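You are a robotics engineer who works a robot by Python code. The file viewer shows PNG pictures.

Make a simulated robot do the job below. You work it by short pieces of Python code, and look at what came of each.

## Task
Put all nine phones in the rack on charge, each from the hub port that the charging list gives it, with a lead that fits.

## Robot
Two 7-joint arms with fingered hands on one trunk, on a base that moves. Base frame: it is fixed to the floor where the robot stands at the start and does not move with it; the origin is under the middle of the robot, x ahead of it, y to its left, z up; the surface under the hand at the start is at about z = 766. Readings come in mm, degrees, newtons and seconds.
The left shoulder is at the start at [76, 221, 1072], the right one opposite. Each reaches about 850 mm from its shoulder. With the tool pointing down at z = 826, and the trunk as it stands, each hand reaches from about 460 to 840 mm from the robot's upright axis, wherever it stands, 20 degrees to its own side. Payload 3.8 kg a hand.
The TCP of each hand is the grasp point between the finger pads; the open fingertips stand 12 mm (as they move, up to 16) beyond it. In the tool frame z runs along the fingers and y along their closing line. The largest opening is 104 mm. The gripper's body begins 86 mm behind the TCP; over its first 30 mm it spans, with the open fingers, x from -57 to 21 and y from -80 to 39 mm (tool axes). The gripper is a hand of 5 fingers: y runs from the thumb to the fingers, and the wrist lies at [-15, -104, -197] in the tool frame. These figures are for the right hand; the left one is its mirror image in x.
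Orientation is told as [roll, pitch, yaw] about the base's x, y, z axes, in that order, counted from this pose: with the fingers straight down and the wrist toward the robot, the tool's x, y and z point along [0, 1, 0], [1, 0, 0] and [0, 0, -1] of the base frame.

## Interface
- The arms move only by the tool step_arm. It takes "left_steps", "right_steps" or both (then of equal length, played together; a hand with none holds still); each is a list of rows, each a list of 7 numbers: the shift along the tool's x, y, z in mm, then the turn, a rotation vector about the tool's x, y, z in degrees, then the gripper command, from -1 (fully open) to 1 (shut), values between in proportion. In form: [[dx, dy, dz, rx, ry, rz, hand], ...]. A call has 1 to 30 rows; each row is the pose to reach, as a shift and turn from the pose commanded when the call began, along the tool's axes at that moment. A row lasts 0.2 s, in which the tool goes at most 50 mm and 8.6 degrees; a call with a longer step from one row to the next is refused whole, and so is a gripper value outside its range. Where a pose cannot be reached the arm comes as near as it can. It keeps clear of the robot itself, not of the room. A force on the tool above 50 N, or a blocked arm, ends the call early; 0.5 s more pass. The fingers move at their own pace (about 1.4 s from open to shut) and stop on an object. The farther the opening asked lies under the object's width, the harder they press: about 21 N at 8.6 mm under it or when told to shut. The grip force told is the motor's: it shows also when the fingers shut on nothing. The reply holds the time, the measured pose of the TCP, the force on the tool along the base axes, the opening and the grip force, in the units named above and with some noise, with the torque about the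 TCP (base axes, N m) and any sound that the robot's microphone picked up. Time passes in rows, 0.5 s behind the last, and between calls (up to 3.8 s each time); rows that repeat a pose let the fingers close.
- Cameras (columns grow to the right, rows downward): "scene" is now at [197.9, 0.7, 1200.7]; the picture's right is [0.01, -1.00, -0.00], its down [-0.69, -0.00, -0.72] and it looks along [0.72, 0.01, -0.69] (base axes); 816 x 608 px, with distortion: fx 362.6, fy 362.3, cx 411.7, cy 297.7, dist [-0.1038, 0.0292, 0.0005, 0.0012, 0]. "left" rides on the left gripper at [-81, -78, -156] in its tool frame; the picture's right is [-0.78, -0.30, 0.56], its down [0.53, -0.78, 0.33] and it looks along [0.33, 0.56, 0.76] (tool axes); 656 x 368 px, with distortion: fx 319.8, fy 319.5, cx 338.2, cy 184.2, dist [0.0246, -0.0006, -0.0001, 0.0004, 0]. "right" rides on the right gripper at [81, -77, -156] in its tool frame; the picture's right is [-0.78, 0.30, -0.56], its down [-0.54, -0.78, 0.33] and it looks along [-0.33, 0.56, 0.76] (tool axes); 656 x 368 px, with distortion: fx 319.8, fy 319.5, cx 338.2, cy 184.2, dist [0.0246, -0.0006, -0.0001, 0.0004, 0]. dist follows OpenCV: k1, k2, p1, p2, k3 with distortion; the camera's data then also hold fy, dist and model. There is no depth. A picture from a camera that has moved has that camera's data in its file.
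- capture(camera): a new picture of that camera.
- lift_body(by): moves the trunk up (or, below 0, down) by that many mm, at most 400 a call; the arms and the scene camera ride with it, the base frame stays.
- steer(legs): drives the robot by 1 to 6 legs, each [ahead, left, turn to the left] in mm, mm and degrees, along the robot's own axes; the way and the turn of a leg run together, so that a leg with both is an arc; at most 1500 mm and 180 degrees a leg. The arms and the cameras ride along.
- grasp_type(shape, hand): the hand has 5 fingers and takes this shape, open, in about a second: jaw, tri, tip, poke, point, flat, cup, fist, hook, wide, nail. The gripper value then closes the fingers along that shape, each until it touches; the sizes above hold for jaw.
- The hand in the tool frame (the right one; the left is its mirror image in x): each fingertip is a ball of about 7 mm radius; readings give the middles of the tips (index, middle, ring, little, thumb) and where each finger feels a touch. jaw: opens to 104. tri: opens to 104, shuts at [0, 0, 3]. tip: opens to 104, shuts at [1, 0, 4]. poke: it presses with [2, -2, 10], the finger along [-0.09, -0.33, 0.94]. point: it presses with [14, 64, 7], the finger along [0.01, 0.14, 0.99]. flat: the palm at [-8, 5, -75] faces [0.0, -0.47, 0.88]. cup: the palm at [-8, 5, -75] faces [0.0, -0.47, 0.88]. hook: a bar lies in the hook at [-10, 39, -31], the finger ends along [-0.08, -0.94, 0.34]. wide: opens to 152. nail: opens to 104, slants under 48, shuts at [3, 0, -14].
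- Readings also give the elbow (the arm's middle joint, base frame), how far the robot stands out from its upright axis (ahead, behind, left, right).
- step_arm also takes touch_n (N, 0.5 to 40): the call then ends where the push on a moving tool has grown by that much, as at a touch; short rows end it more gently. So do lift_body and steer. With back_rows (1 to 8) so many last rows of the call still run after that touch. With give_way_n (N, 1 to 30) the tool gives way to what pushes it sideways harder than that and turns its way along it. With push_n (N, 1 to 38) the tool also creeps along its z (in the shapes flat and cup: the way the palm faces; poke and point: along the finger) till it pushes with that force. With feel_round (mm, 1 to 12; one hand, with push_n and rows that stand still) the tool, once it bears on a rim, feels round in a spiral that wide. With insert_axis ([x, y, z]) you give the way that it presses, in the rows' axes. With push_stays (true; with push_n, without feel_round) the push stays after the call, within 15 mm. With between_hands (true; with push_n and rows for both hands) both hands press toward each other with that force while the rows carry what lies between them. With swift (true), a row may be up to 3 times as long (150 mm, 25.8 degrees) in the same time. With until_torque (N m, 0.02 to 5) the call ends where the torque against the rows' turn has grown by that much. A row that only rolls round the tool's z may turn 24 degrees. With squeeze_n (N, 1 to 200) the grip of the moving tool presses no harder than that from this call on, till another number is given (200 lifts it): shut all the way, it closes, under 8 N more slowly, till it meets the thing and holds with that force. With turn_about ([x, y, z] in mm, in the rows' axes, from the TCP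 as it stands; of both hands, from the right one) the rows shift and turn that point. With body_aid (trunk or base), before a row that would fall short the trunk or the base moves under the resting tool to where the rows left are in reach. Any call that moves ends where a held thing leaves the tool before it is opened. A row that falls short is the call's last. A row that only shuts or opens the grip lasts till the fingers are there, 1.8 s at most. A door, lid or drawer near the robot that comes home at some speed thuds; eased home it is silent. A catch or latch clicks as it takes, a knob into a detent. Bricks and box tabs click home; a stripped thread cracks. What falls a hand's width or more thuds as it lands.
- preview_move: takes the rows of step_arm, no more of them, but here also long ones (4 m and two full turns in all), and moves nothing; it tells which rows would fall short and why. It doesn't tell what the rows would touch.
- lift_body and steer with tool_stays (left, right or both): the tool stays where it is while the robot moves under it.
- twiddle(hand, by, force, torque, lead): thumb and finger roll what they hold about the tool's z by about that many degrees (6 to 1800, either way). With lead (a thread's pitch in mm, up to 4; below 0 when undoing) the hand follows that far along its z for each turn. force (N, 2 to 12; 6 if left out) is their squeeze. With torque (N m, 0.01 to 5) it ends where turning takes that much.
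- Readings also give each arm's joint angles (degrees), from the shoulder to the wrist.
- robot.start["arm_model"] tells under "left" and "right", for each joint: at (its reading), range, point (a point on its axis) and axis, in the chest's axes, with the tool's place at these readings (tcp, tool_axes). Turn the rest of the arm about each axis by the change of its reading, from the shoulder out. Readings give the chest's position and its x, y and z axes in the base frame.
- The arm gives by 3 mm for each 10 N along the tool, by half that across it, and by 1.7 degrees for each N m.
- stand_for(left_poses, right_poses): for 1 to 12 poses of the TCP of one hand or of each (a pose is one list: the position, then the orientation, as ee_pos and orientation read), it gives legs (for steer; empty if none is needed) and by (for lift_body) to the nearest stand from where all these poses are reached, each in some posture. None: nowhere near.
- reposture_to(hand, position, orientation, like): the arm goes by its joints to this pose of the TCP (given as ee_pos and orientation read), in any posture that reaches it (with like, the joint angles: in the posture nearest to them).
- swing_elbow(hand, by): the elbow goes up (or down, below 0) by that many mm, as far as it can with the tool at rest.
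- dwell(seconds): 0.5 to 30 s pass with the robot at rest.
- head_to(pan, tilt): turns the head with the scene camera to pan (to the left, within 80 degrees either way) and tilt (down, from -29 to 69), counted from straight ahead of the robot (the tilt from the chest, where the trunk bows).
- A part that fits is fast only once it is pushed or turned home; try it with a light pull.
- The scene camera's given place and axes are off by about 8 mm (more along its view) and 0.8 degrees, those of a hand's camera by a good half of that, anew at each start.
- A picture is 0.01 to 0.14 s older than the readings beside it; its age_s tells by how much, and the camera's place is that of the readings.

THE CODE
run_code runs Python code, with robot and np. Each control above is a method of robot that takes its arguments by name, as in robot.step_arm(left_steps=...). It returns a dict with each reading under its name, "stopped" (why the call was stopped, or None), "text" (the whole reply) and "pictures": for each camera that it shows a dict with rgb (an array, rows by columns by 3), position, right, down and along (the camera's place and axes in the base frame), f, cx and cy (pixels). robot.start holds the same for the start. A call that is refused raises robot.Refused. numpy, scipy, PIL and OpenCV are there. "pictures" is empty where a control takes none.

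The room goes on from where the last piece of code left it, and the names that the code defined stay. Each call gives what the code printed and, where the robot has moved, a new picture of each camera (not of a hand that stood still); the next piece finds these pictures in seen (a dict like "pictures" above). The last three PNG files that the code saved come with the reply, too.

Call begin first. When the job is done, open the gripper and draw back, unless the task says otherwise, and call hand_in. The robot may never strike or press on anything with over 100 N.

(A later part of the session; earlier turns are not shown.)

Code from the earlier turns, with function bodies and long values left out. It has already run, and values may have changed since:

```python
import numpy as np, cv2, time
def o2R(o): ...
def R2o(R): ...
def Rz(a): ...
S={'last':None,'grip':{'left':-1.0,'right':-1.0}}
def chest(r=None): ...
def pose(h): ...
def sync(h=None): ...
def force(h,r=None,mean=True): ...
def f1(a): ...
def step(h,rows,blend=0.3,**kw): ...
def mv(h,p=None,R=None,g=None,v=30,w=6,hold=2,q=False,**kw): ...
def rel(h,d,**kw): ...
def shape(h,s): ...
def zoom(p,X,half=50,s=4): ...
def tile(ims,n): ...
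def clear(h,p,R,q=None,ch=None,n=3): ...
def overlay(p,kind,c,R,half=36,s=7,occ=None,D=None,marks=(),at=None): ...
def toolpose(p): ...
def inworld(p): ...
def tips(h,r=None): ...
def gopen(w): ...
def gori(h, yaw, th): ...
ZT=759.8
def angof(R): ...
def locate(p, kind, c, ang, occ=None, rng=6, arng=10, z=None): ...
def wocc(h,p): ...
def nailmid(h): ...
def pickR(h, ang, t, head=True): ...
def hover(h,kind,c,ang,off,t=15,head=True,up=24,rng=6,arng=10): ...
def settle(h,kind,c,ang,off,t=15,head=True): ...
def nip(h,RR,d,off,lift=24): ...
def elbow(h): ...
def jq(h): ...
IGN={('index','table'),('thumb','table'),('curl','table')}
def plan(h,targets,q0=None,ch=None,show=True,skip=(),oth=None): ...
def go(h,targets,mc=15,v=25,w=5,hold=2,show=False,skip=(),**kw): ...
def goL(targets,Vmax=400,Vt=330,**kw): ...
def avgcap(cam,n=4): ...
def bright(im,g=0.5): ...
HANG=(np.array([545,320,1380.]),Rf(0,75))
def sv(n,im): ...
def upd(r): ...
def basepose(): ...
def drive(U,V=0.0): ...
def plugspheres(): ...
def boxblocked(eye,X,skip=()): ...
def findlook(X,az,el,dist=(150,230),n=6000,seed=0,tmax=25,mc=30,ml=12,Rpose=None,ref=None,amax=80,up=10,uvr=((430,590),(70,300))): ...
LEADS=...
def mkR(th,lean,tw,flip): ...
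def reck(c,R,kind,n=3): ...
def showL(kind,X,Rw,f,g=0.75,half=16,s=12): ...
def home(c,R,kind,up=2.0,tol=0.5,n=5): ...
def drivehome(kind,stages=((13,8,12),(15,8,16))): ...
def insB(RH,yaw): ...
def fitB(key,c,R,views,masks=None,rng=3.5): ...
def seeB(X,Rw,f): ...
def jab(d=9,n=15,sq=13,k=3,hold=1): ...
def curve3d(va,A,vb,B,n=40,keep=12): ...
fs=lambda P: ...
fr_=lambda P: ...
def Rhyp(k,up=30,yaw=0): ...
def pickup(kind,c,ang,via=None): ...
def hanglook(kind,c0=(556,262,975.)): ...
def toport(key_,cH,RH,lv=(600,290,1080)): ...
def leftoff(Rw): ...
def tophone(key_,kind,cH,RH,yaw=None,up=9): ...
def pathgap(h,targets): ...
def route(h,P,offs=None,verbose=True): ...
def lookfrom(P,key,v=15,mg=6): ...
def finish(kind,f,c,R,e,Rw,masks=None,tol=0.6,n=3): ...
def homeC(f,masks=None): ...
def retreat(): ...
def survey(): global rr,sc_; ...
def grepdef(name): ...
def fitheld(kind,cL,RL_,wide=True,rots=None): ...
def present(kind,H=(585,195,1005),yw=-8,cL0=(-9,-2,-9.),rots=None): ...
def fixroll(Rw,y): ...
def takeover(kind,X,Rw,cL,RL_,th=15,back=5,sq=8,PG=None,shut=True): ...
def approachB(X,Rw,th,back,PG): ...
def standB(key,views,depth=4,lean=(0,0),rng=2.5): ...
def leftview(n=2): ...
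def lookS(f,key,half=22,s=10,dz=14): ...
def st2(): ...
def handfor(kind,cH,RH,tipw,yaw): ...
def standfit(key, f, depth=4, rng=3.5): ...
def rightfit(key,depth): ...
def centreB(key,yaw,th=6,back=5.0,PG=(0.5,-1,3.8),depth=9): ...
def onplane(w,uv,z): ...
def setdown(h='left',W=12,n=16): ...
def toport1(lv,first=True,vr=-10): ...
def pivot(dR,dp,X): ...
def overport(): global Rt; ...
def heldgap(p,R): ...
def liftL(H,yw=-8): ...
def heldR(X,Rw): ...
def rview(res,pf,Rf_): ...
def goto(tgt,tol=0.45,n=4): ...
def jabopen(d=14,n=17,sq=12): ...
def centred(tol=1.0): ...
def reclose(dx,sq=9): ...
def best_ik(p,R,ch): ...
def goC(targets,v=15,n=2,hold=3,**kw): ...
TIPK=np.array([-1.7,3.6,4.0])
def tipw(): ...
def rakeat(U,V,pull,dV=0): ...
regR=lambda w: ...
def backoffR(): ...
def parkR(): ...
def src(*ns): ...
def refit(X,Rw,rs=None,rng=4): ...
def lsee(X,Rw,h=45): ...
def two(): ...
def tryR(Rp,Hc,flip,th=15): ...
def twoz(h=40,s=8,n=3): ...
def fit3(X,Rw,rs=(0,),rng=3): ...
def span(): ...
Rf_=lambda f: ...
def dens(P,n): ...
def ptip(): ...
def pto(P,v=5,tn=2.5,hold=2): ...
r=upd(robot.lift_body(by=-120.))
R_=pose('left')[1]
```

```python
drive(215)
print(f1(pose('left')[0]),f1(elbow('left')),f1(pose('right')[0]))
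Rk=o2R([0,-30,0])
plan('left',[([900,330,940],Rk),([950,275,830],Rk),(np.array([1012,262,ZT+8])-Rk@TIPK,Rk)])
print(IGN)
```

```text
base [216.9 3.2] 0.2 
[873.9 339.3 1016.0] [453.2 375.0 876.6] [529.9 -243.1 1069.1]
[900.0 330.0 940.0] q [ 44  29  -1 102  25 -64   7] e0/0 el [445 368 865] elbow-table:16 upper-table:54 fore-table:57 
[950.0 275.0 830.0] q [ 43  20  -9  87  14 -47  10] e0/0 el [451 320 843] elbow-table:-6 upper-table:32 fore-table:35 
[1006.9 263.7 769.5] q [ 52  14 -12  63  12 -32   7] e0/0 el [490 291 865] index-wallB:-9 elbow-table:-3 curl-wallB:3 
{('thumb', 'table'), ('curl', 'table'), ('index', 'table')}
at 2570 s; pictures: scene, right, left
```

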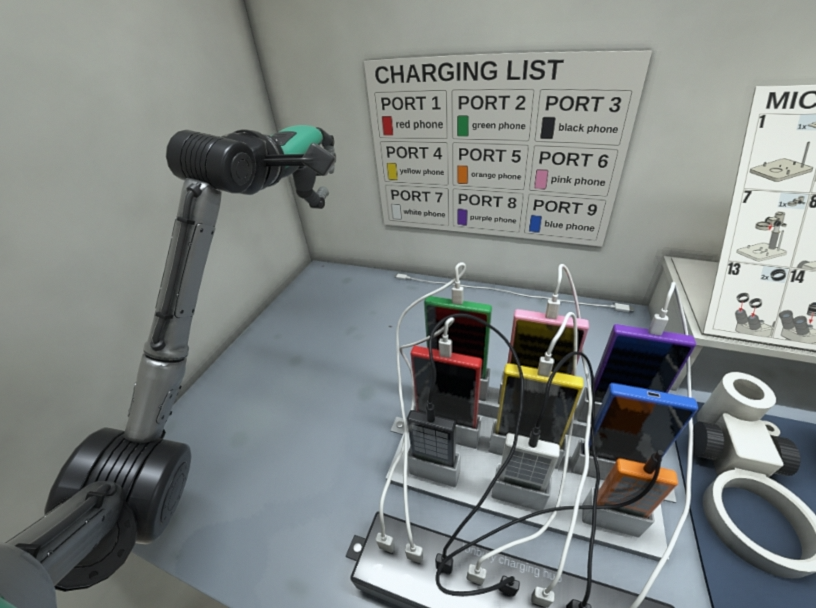

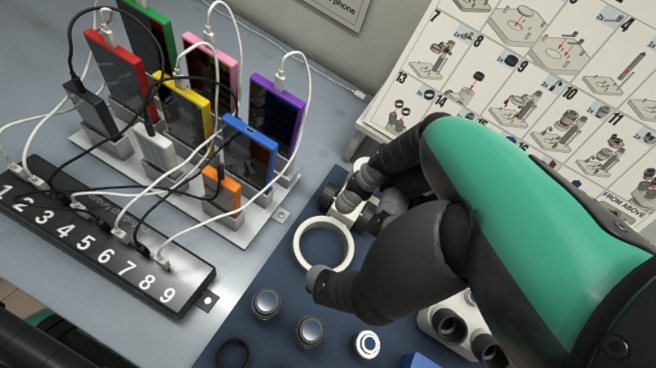

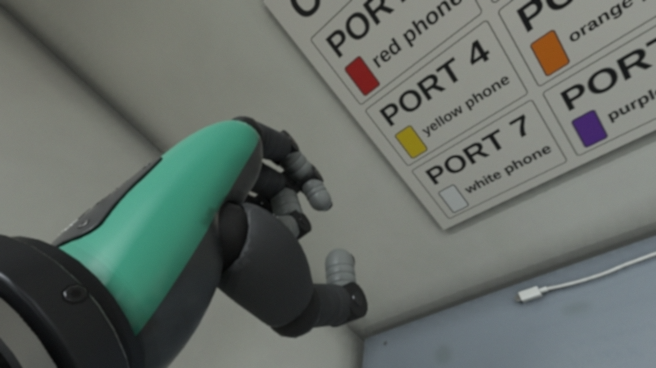

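```python
goC((np.array([900,320,950.]),Rk),v=15)
upd(robot.swing_elbow(hand='left',by=28.)); sync('left'); print(f1(elbow('left')))
ok,w_,q=plan('left',[([950,275,830],Rk)])
if w_>12:
    shape('left','poke'); goC((np.array([950,275,830.]),Rk),v=12,mc=10)
    p=avgcap('left',3); w=inworld(p); occ=wocc('left',p)
    cc,RR,sc=locate(w,'C',[1006.6,290.8],89,None,8,10); print(f1(cc),angof(RR),sc)
    w['rgb']=bright(w['rgb'],0.7); sv('a.png',overlay(w,'C',cc,RR,90,4,None,marks=[np.array([1028,v_,ZT]) for v_ in (220,260,300)]+[np.array([1003,260,ZT+1.4])]))
```

```text
elbow [450.2 366.0 871.6] [(19, 'elbow', 'table'), (57, 'upper', 'table')]
[437.5 408.8 900.1]
[950.0 275.0 830.0] q [ 46  29 -19  86  16 -45  21] e0/0 el [450 359 865] elbow-table:16 index-wallB:48 elbow-wallL:49 
elbow [452.3 357.6 864.6] [(14, 'elbow', 'table'), (52, 'upper', 'table')]
[1008.2 291.7 762.8] 90.51899404367052 1.2625064801538095
at 2579 s; pictures: scene, left, a.png
```

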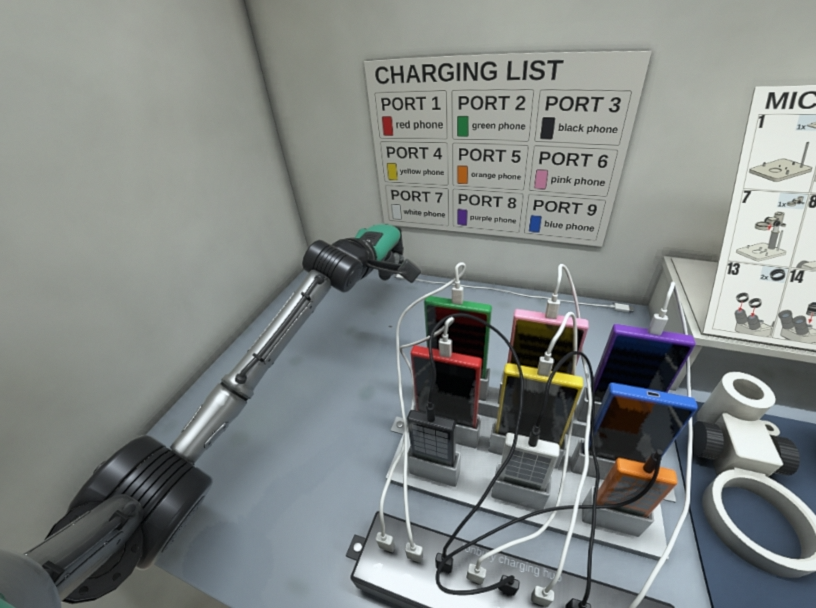

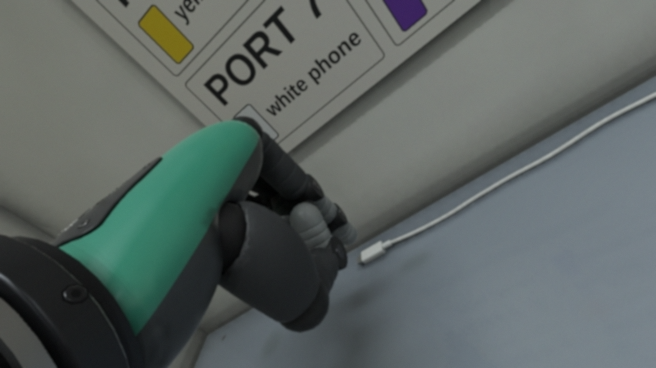

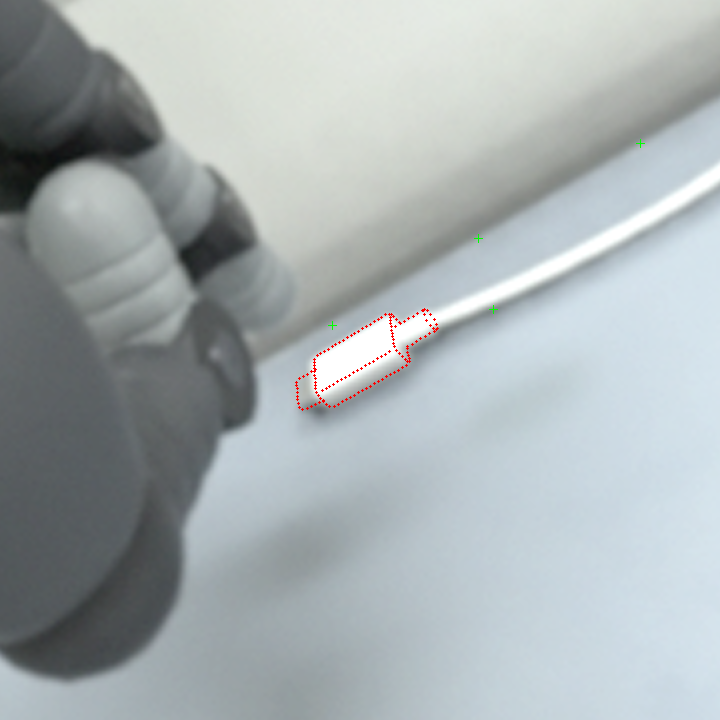

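```python
TIPK=np.array(S['last']['left_fingertips'][0],float); print(TIPK)
U_,V_=1018.5,289
mv('left',np.array([U_-16,V_,ZT+45])-Rk@TIPK,Rk,v=8,hold=1,q=True,touch_n=3)
mv('left',np.array([U_,V_,ZT+24])-Rk@TIPK,Rk,v=4,hold=4,q=True,touch_n=2.5); print('above',f1(tipw()),f1(force('left')),elbow('left'),S['last'].get('left_touch'))
p=avgcap('left',3); w=inworld(p); cc,RR,sc=locate(w,'C',cc,90,wocc('left',p),3,0); print(f1(cc),angof(RR),sc)
w['rgb']=bright(w['rgb'],0.7); sv('a.png',overlay(w,'C',cc,RR,60,6,None,marks=[np.array([1028,v_,ZT]) for v_ in (220,260,300)]+[tipw()]))
```

```text
[-3.2  0.   3.6]
above [1018.5 288.7 784.0] [-0.1 -0.2 -0.2] [499.86 326.14 895.6 ] None
[1009.2 291.8 762.8] 88.87101996605037 1.2309104421602501
at 2585 s; pictures: scene, left, a.png
```

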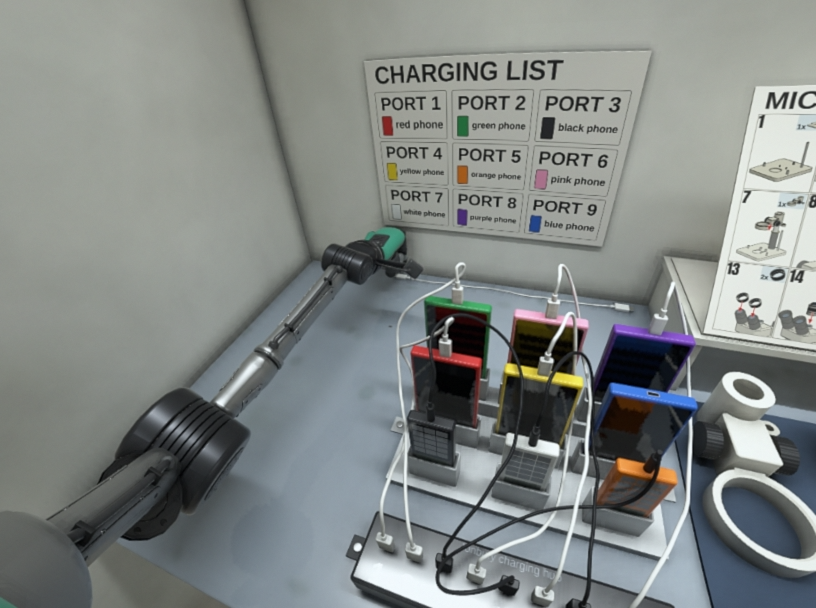

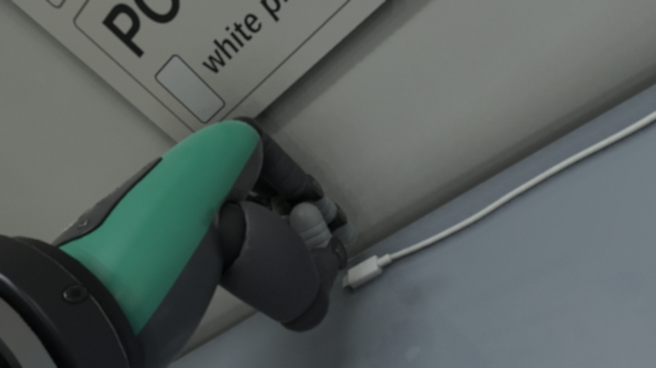

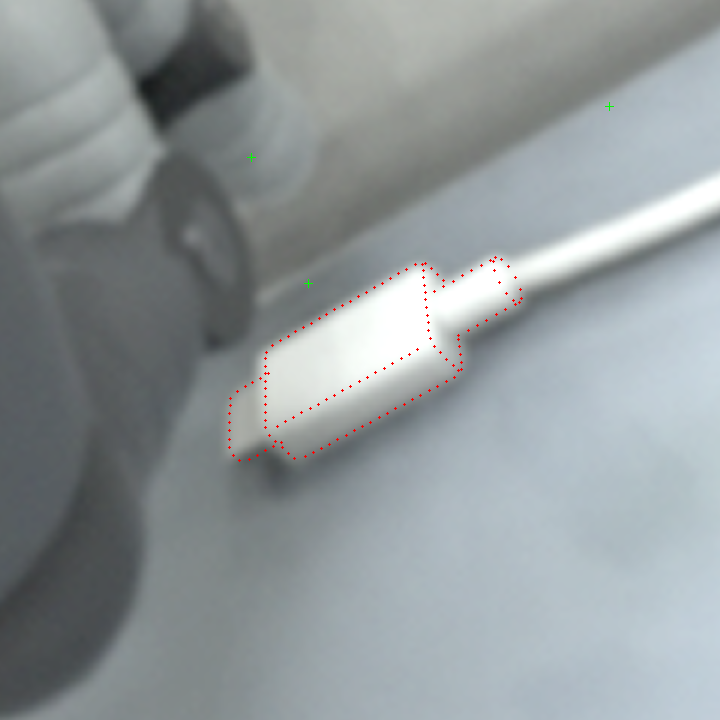

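```python
r=rel('left',[2.5,1,0],v=2,q=True,hold=2,touch_n=2)
p,Rc=pose('left'); r=step('left',[list(Rc.T@np.array([0,0,-(i+1.)]))+[0,0,0,-1] for i in range(19)],touch_n=2); print('touch',bool(r['stopped']),r.get('left_touch'),f1(tipw()),f1(force('left')))
if tipw()[2]<ZT+12.5:
    rel('left',[-35,0,0.5 if tipw()[2]<ZT+8.5 else 0],v=3,q=True,hold=2,touch_n=4); print(f1(tipw()),f1(force('left')),S['last'].get('left_touch'))
p=avgcap('left',2); w=inworld(p); w['rgb']=bright(w['rgb'],0.7); sv('a.png',zoom(w,tipw(),80,4)); print(elbow('left'))
```

```text
L p [1018.3 294.3 787.9] o [0.2 -30.0 -0.2] F [-1.0 0.6 -0.4] gap 0.0 gf 0.0 {'left_touch': [None, [11.7, 39.8, -26.2], None, None, None], "left joints allow a turn about the tool's z of": [20.0, -80.0], 'stopped in row 3 (left hand)': "the force on the tool changed by as much as was asked; the commanded pose now lies on the row's line, as far along as the tool got"} STOP stopped in row 3 (left hand): the force on the tool changed by as much as was asked; the commanded pose now lies on the row's line, as far along as the tool got
touch True [None, [11.3, 40.1, -26.1], None, None, None] [1018.6 289.1 779.5] [-2.3 0.3 0.6]
[498.55 326.42 892.6 ]
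at 2587 s; pictures: scene, left, a.png
```

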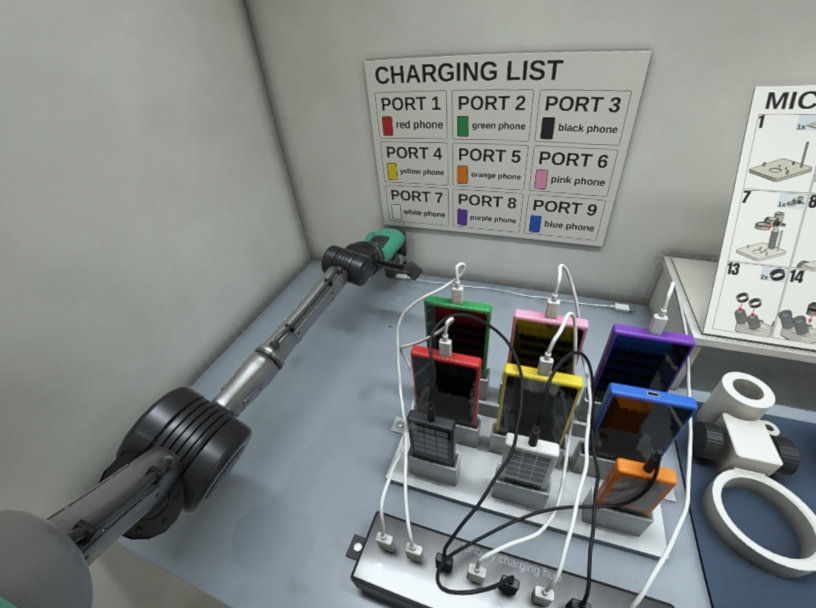

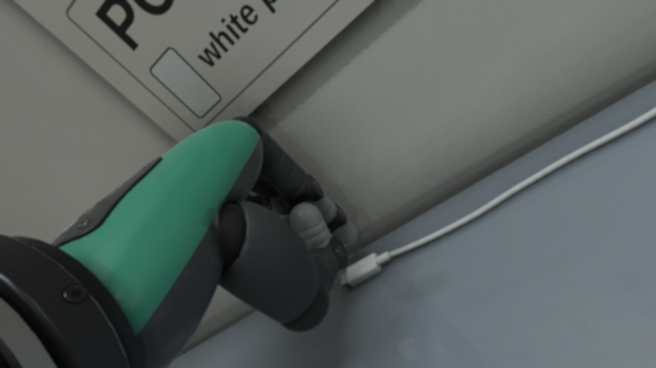

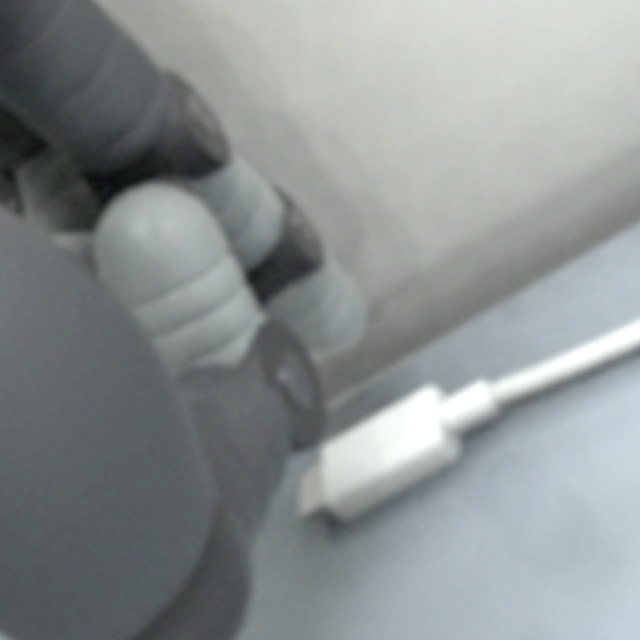

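```python
rel('left',[-6,0,4],v=3,q=True,hold=1); Rk=o2R([0,-39,0])
plan('left',[(np.array([1021,290,ZT+8])-Rk@TIPK,Rk)])
mv('left',np.array([1014,290,ZT+24])-Rk@TIPK,Rk,v=3,w=2,hold=1,q=True,touch_n=2.5)
r=mv('left',np.array([1021,290,ZT+22])-Rk@TIPK,Rk,v=2,hold=4,q=True,touch_n=2); print('above',f1(tipw()),f1(force('left')),elbow('left'),S['last'].get('left_touch'))
if not r['stopped']:
    p,Rc=pose('left'); r=step('left',[list(Rc.T@np.array([0,0,-(i+1.)]))+[0,0,0,-1] for i in range(18)],touch_n=2); print('touch',bool(r['stopped']),r.get('left_touch'),f1(tipw()),f1(force('left')))
    if tipw()[2]<ZT+12.5:
        rel('left',[-35,0,0.5 if tipw()[2]<ZT+8.5 else 0],v=3,q=True,hold=2,touch_n=4); print(f1(tipw()),f1(force('left')),S['last'].get('left_touch'))
p=avgcap('left',2); w=inworld(p); w['rgb']=bright(w['rgb'],0.7); sv('a.png',zoom(w,tipw(),80,4)); print(elbow('left'))
```

```text
[1018.7 293.2 770.6] q [ 53  21 -20  57  13 -16  16] e0/0 el [485 319 874] index-wallB:-11 curl-wallB:0 palm-wallB:15 
above [1021.4 289.9 782.3] [0.0 0.2 0.0] [485.21 322.87 875.6 ] None
touch False [[-2.5, -2.9, 8.2], None, None, None, None] [1021.2 290.0 764.2] [-1.2 -0.1 1.6]
[986.5 290.0 764.9] [1.3 -0.5 2.7] [[-2.7, -5.0, 5.6], None, None, None, None]
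[451.11 332.13 847.3 ]
at 2599 s; pictures: scene, left, a.png
```

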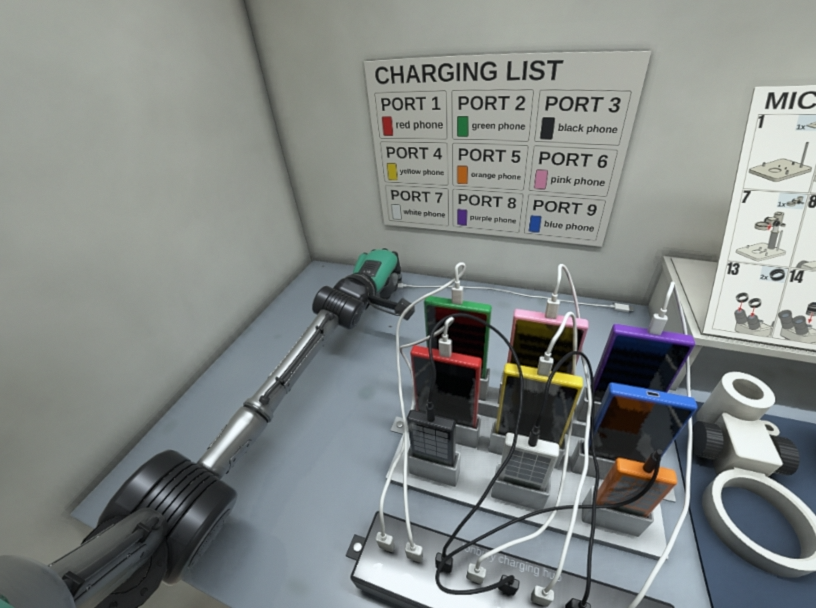

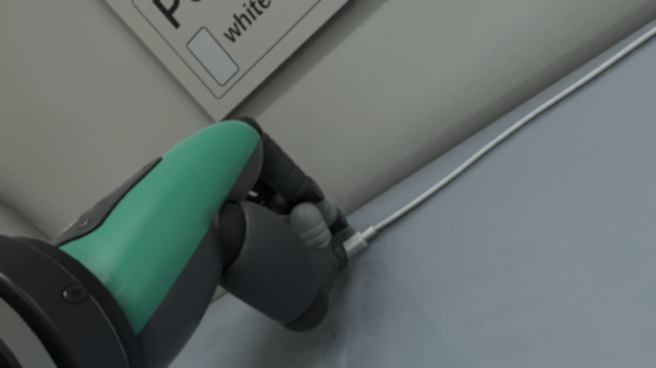

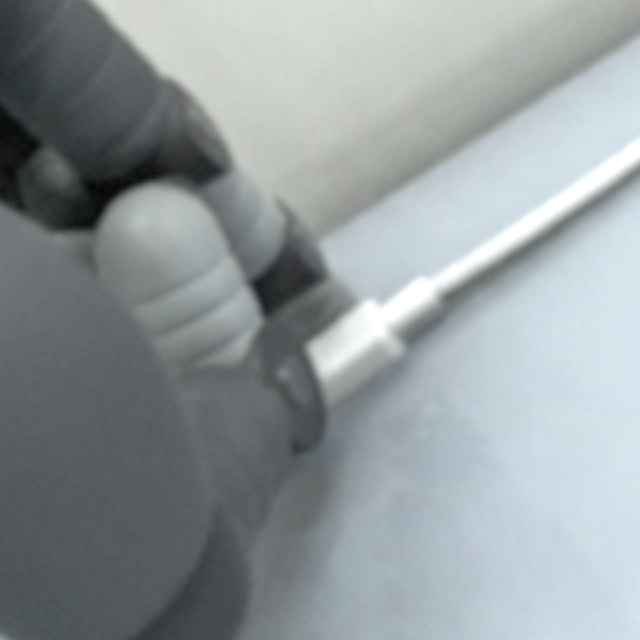

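```python
rel('left',[0,0,1.8],v=2,q=True,hold=1); print(f1(force('left')))
upd(robot.swing_elbow(hand='left',by=25.)); sync('left'); print(f1(elbow('left')),f1(tipw()),f1(force('left')))
Rk2=o2R([0,-28,0]); P_=tipw(); tg=(np.array([P_[0]-55,P_[1]-5,ZT+7])-Rk2@TIPK,Rk2)
ok,w_,q=plan('left',[tg])
if w_>8:
    mv('left',*tg,v=3,w=1,hold=2,q=True,touch_n=4); Rk=Rk2; print(f1(tipw()),f1(force('left')),S['last'].get('left_touch'),elbow('left'))
```

```text
[0.3 -0.7 1.5]
[454.6 364.1 869.3] [986.2 290.3 765.4] [-0.7 -0.7 0.8]
[929.5 288.5 770.0] q [ 46  41 -35  86  15 -36  39] e0/0 el [432 405 889] elbow-table:31 wrist-table:44 index-wallB:45 
[931.5 285.2 767.0] [-0.0 0.0 0.0] None [429.77 401.08 883.8 ]
at 2605 s; pictures: scene, left
```

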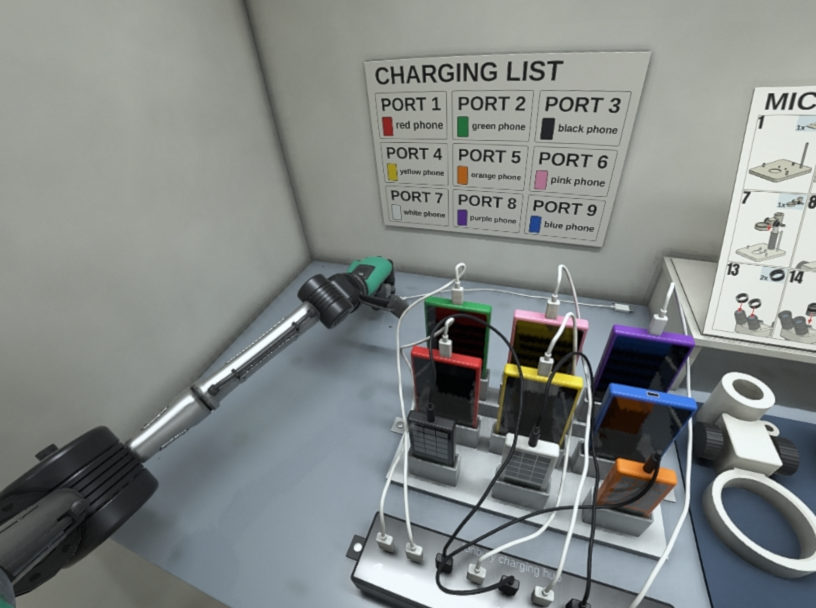

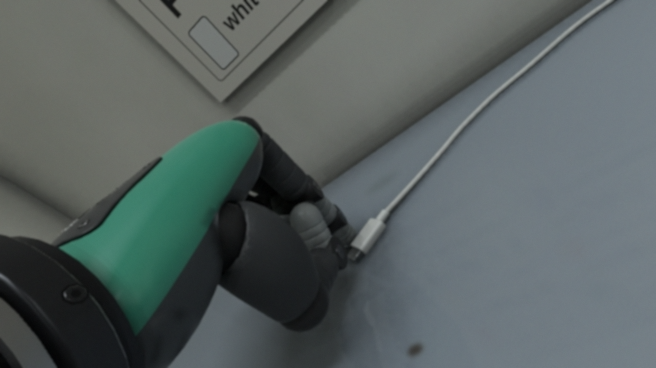

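```python
rel('left',[4,2,12],v=4,q=True,hold=0); rel('left',[-15,0,50],v=10,q=True)
shape('left','nail'); mv('left',g=gopen(25),hold=3,q=True,squeeze_n=200)
p=avgcap('left',3); w=inworld(p); cc,RR,sc=locate(w,'C',[925,272],115,None,16,20); print(f1(cc),angof(RR),sc)
w['rgb']=bright(w['rgb'],0.7); sv('a.png',overlay(w,'C',cc,RR,60,5,None))
ang=angof(RR); R_=pickR('left',ang,15,True); g_=np.array([cc[0],cc[1],ZT+8.5+24])+Rz(ang)@[6,0,0]
print(f1(R2o(R_))); plan('left',[(g_-R_@nailmid('left'),R_),(g_-[0,0,24]-R_@nailmid('left'),R_)]); print(pathgap('left',[(g_-[0,0,24]-R_@nailmid('left'),R_)]))
```

```text
[929.2 273.1 762.8] 127.33594046988212 1.2395921753962418
[-15.0 0.0 37.3]
[926.7 277.6 777.3] q [ 58  27 -29  75  18 -73  61] e0/0 el [492 347 898] elbow-wallL:36 elbow-table:45 cam-green:53 
[926.7 277.6 753.3] q [ 56  27 -30  73  17 -70  61] e0/0 el [488 345 892] palm-table:36 elbow-table:43 index-wallB:62 
40
at 2612 s; pictures: scene, left, a.png
```

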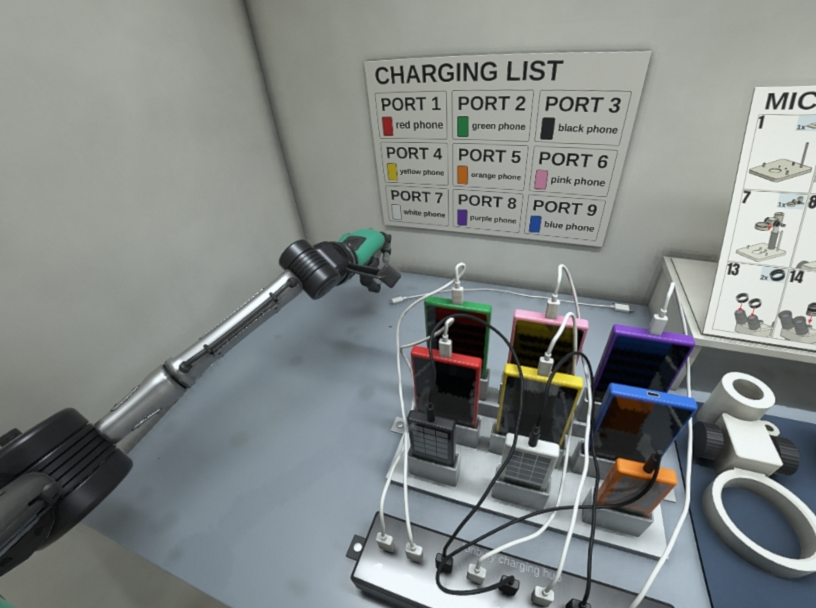

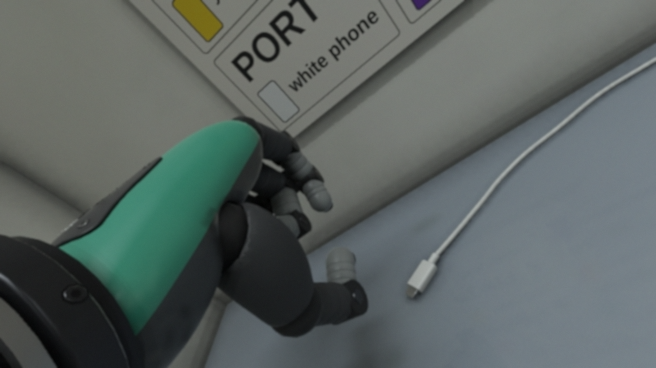

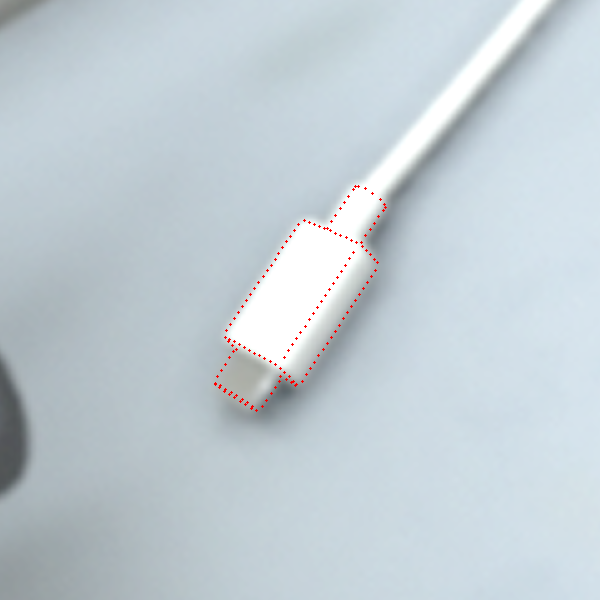

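```python
goC((g_+[0,0,15]-R_@nailmid('left'),R_),v=10,n=2)
c2,a2,im=hover('left','C',cc,ang,6); print(elbow('left'))
c3,RR,d,im2=settle('left','C',c2,a2,6); sv('a.png',tile([im,im2],2)); print(elbow('left'))
```

```text
elbow [492.9 349.9 898.7] [(52, 'elbow', 'table'), (90, 'upper', 'table')]
plug [928.2 272.6 762.8] ang 129.2 sc 1.28
[492.03 347.25 892.6 ]
touch [None, None, None, None, [1.3, -22.9, -7.5]] mid [924.3 276.4 768.7] mid in plug [5.4 0.6 5.5] ang 127.9 sc 1.42
[488.27 341.01 893.5 ]
at 2620 s; pictures: scene, left, a.png
```

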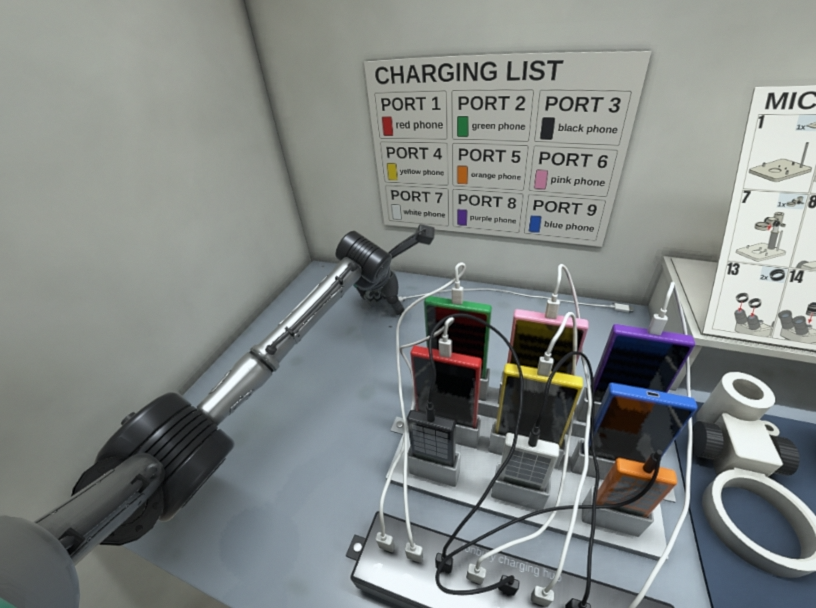

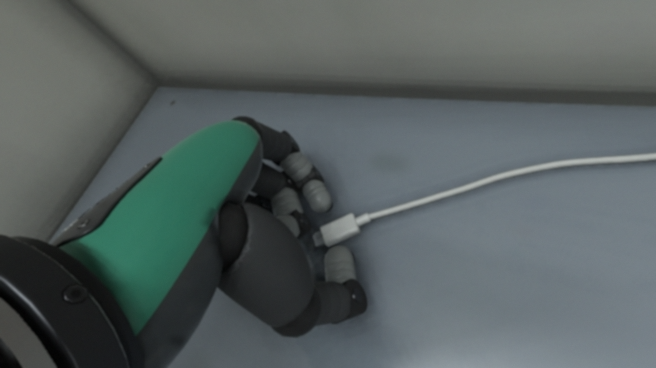

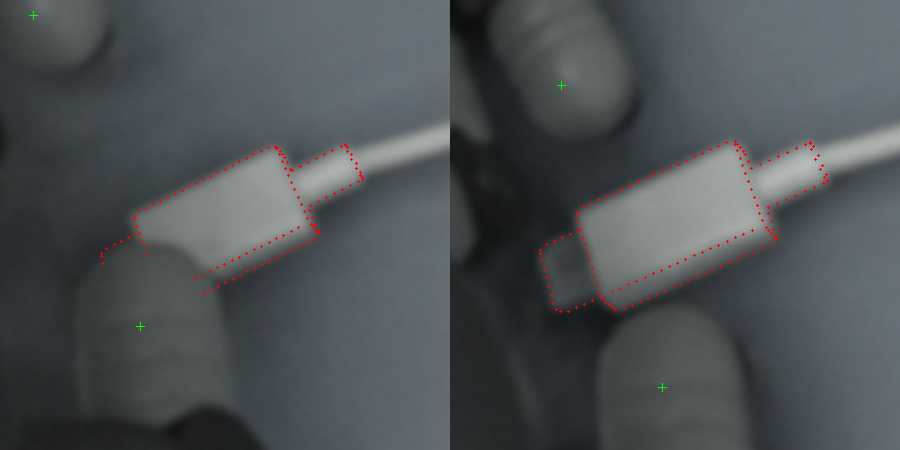

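```python
r=nip('left',RR,d,6); print(tips('left'),S['last']['left_touch'])
p=avgcap('left',2); w=inworld(p); w['rgb']=bright(w['rgb'],0.6); tp,tR=toolpose(p); sv('a.png',zoom(w,tp+tR@[-9,-2,-9],45,6))
```

```text
L p [925.8 277.2 775.8] o [-14.9 0.1 39.4] F [-0.5 0.2 0.4] gap 3.8 gf 9.9 {'left_touch': [[-2.7, 2.6, -9.2], None, None, None, [-1.8, -7.6, -8.4]], "left joints allow a turn about the tool's z of": [100.0, -60.0]} 
(array([ -3.3,   7.2, -13.3]), array([ -2.3, -12.7, -13.9])) [[-2.7, 2.6, -9.2], None, None, None, [-1.8, -7.6, -8.4]]
at 2627 s; pictures: scene, left, a.png
```

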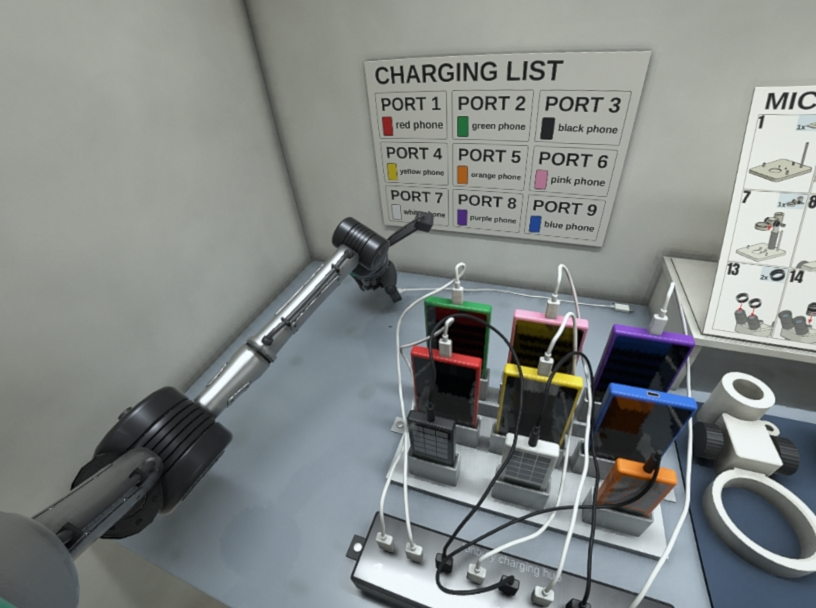

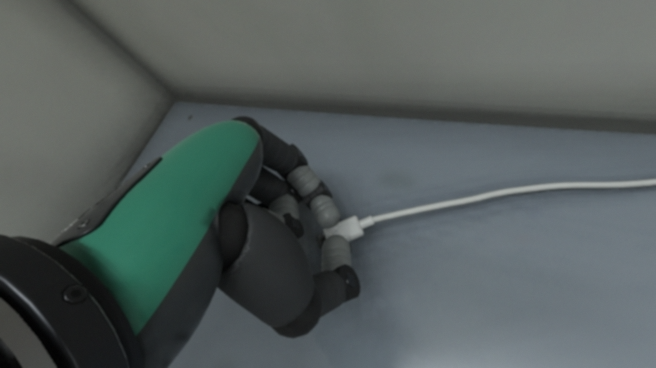

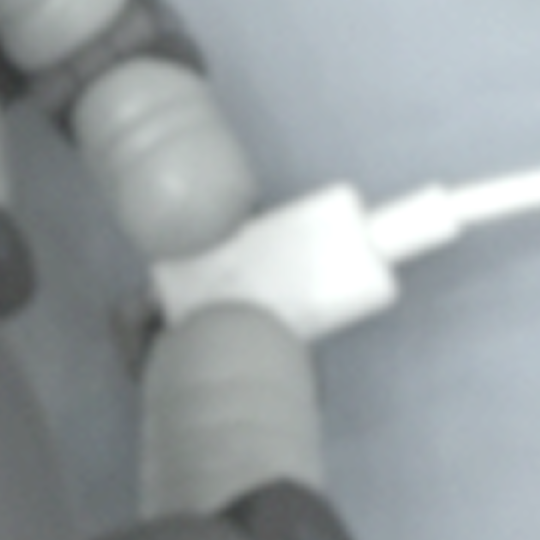

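```python
W=[(np.array([915,340,850.]),o2R([-8,-12,22])),(np.array([905,360,930.]),o2R([0,-28,8])),(np.array([905,345,1040.]),o2R([0,-40,5]))]
plan('left',W); print(pathgap('left',W))
```

```text
[915.0 340.0 850.0] q [ 56  41 -27  87  26 -68  43] e0/0 el [464 405 918] elbow-wallL:47 elbow-table:51 index-wallB:66 
[905.0 360.0 930.0] q [ 52  51 -23  99  28 -57  34] e0/0 el [429 446 936] elbow-wallL:6 upper-wallL:44 fore-wallL:47 
[905.0 345.0 1040.0] q [ 57  52 -20 104  28 -56  33] e0/0 el [438 450 953] elbow-wallL:2 upper-wallL:40 fore-wallL:43 
81
at 2627 s; pictures: none, as the robot has not moved
```

```python
goC((np.array([918,320,850.]),o2R([-8,-12,22])),v=8,hold=1)
dz=878-elbow('left')[2]
if dz<-5: upd(robot.swing_elbow(hand='left',by=float(dz))); sync('left'); print(f1(elbow('left')))
W=[(np.array([910,330,940.]),o2R([0,-28,8])),(np.array([905,325,1050.]),o2R([0,-40,5]))]
ok,w_,q=plan('left',W)
if w_>12: goC(W,v=10,mc=10)
print(S['last']['left_touch'],tips('left'))
```

```text
elbow [471.4 393.0 914.6] [(56, 'elbow', 'wallL'), (65, 'elbow', 'table')]
[477.1 353.2 880.6]
[910.0 330.0 940.0] q [ 50  35 -12  99  18 -66  23] e0/0 el [455 387 889] elbow-table:32 elbow-wallL:65 upper-table:70 
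[905.0 325.0 1050.0] q [ 55  36  -9 105  21 -64  21] e0/0 el [468 395 910] elbow-table:43 elbow-wallL:57 upper-table:81 
elbow [470.7 391.6 910.5] [(60, 'elbow', 'table'), (60, 'elbow', 'wallL')]
[[-3.4, 3.9, -8.6], None, None, None, [-1.4, -8.0, -7.8]] (array([ -4.2,   8.6, -12.2]), array([ -2.3, -12.5, -14.5]))
at 2638 s; pictures: scene, left
```

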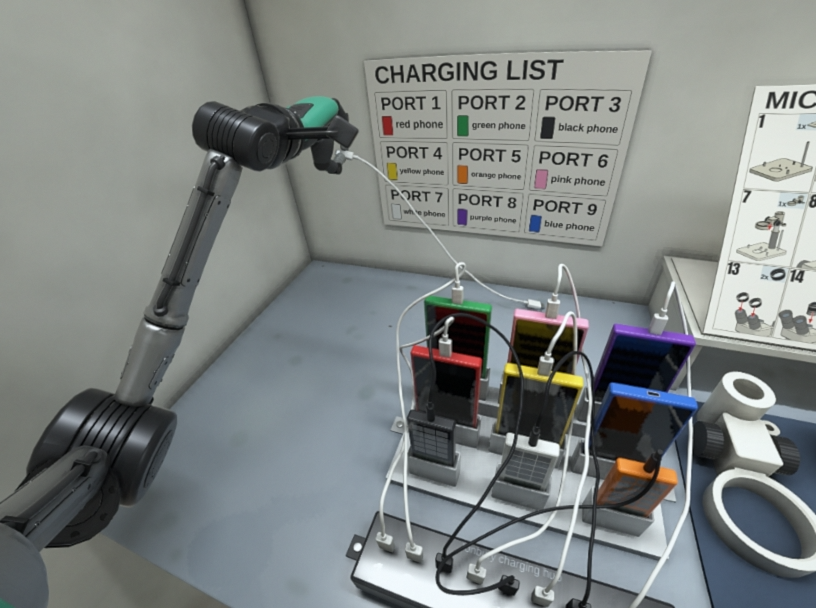

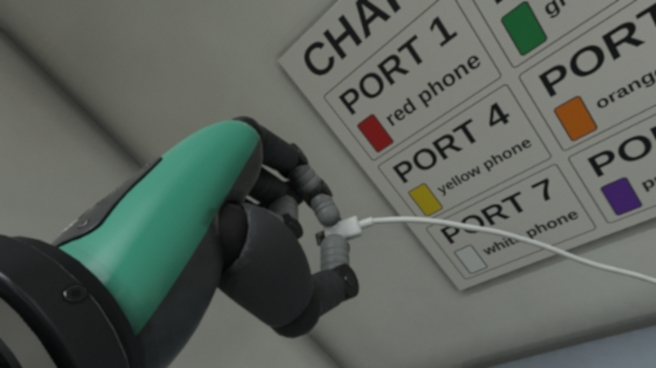

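```python
r=upd(robot.lift_body(by=120.)); sync(); print(r['stopped'],f1(pose('left')[0]),f1(elbow('left')),f1(pose('right')[0]),S['last']['trunk travel left (down, up)'],S['last']['left_touch'])
W=[(np.array([880,355,1240.]),o2R([0,-52,3])),(np.array([830,355,1310.]),o2R([0,-62,0]))]
plan('left',W)
goL(W,v=10,w=4); print(f1(elbow('left')),S['last']['left_touch'])
```

```text
None [906.7 325.3 1167.7] [447.5 361.0 1038.3] [530.9 -242.6 1188.4] [-277.0, 180.0] [[-3.0, 4.0, -9.2], None, None, None, [-0.2, -6.8, -8.0]]
[880.0 355.0 1240.0] q [ 47  34  -2 101  23 -53  12] e0/0 el [ 433  385 1042] elbow-wallL:67 upper-wallL:105 fore-wallL:108 
[830.0 355.0 1310.0] q [ 45  37   5 111  29 -51  11] e0/0 el [ 418  402 1042] elbow-wallL:50 upper-wallL:88 fore-wallL:91 
[444.6 348.7 1021.3] [[-4.1, 5.1, -7.6], None, None, None, [-3.7, -8.9, -7.9]]
at 2647 s; pictures: scene, right, left
```

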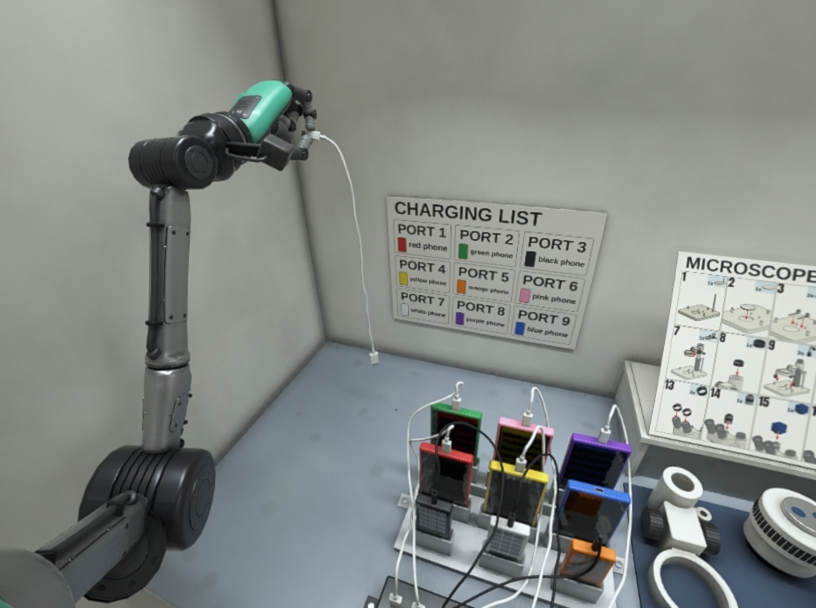

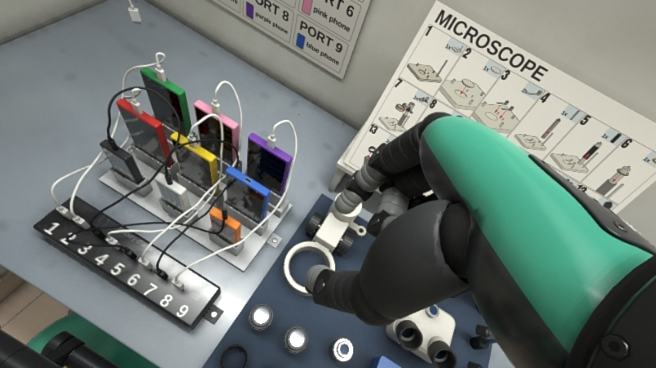

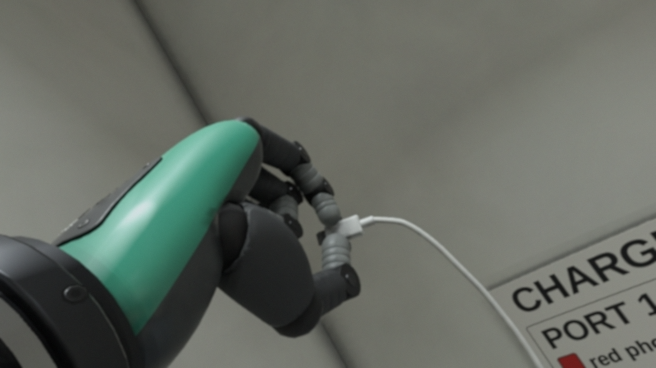

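```python
def lz(h=40,s=6):
    p=avgcap('left',2); w=inworld(p); w['rgb']=bright(w['rgb'],0.6); tp,tR=toolpose(p); return zoom(w,tp+tR@[-9,-2,-9],h,s)
i0=lz(); print(tips('left'),S['last']['left_gripper_force'])
drive(100); print(S['last']['left_touch'],tips('left'))
goL(HANG,v=12,w=4); print(f1(elbow('left')),S['last']['left_touch'],tips('left'),S['last']['left_gripper_force'])
go('right',([480,-90,1100],gori('right',15,-20)),v=25)
sv('a.png',tile([i0,lz()],2))
```

```text
(array([ -4.3,   8.3, -13.4]), array([ -4. , -13.1, -15.6])) 9.8
base [94.7 5.3] -0.1 
[[-2.4, 3.5, -9.7], None, None, None, [-1.5, -7.9, -7.9]] (array([ -4.1,   6.8, -13.8]), array([ -2.7, -13.3, -14.4]))
[304.6 349.4 1001.9] [[-2.9, 3.8, -9.9], None, None, None, [-1.6, -8.5, -7.5]] (array([ -4.1,   7.1, -12.7]), array([ -3.4, -12.6, -14.9])) 9.6
at 2659 s; pictures: scene, right, left, a.png
```

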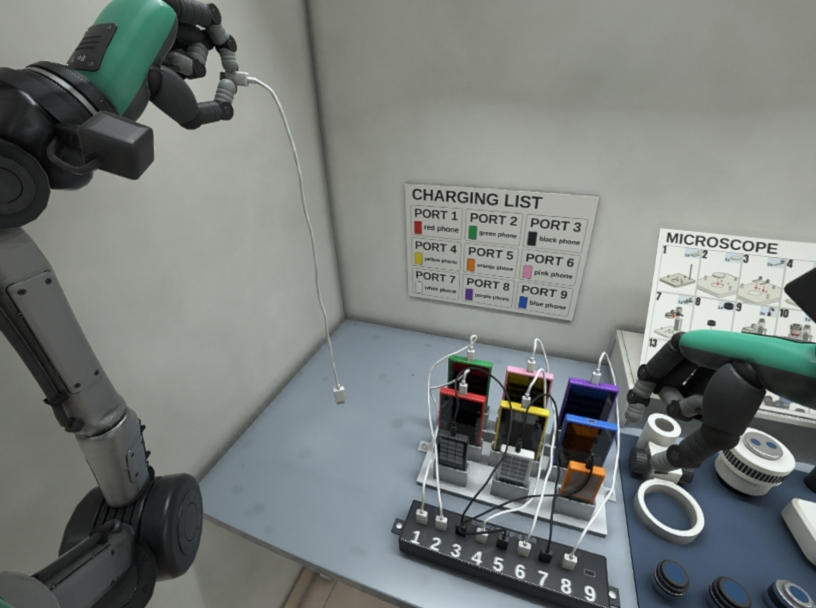

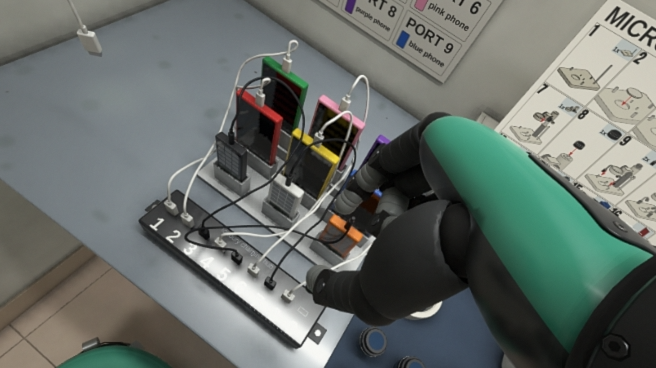

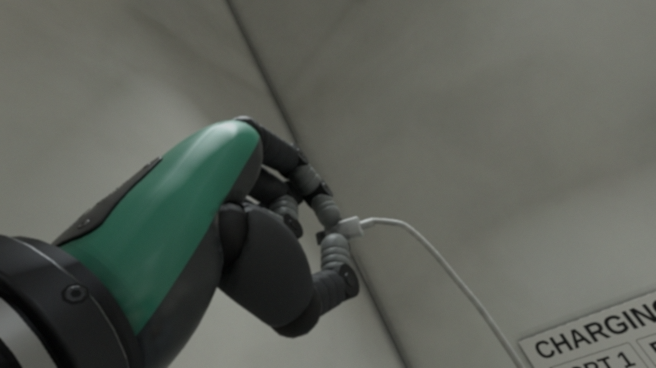

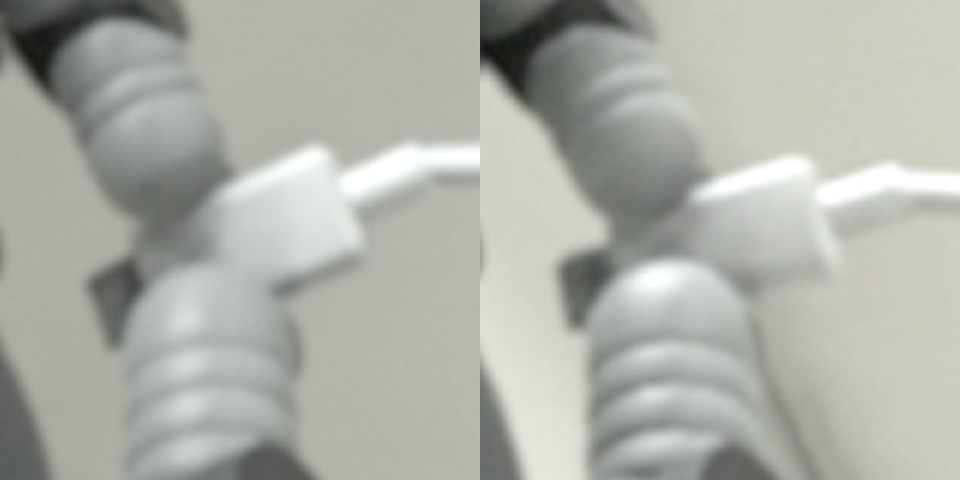

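```python
upd(robot.dwell(seconds=2))
cA,RA,VS,im=hanglook('A'); sv('a.png',im)
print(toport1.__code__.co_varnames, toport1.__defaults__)
```

```text
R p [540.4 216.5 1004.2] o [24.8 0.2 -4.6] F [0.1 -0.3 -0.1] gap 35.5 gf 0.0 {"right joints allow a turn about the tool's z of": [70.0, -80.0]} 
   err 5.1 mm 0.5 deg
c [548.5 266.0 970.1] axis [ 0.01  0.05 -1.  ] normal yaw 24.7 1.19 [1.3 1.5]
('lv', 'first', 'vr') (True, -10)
at 2675 s; pictures: scene, right, a.png
```

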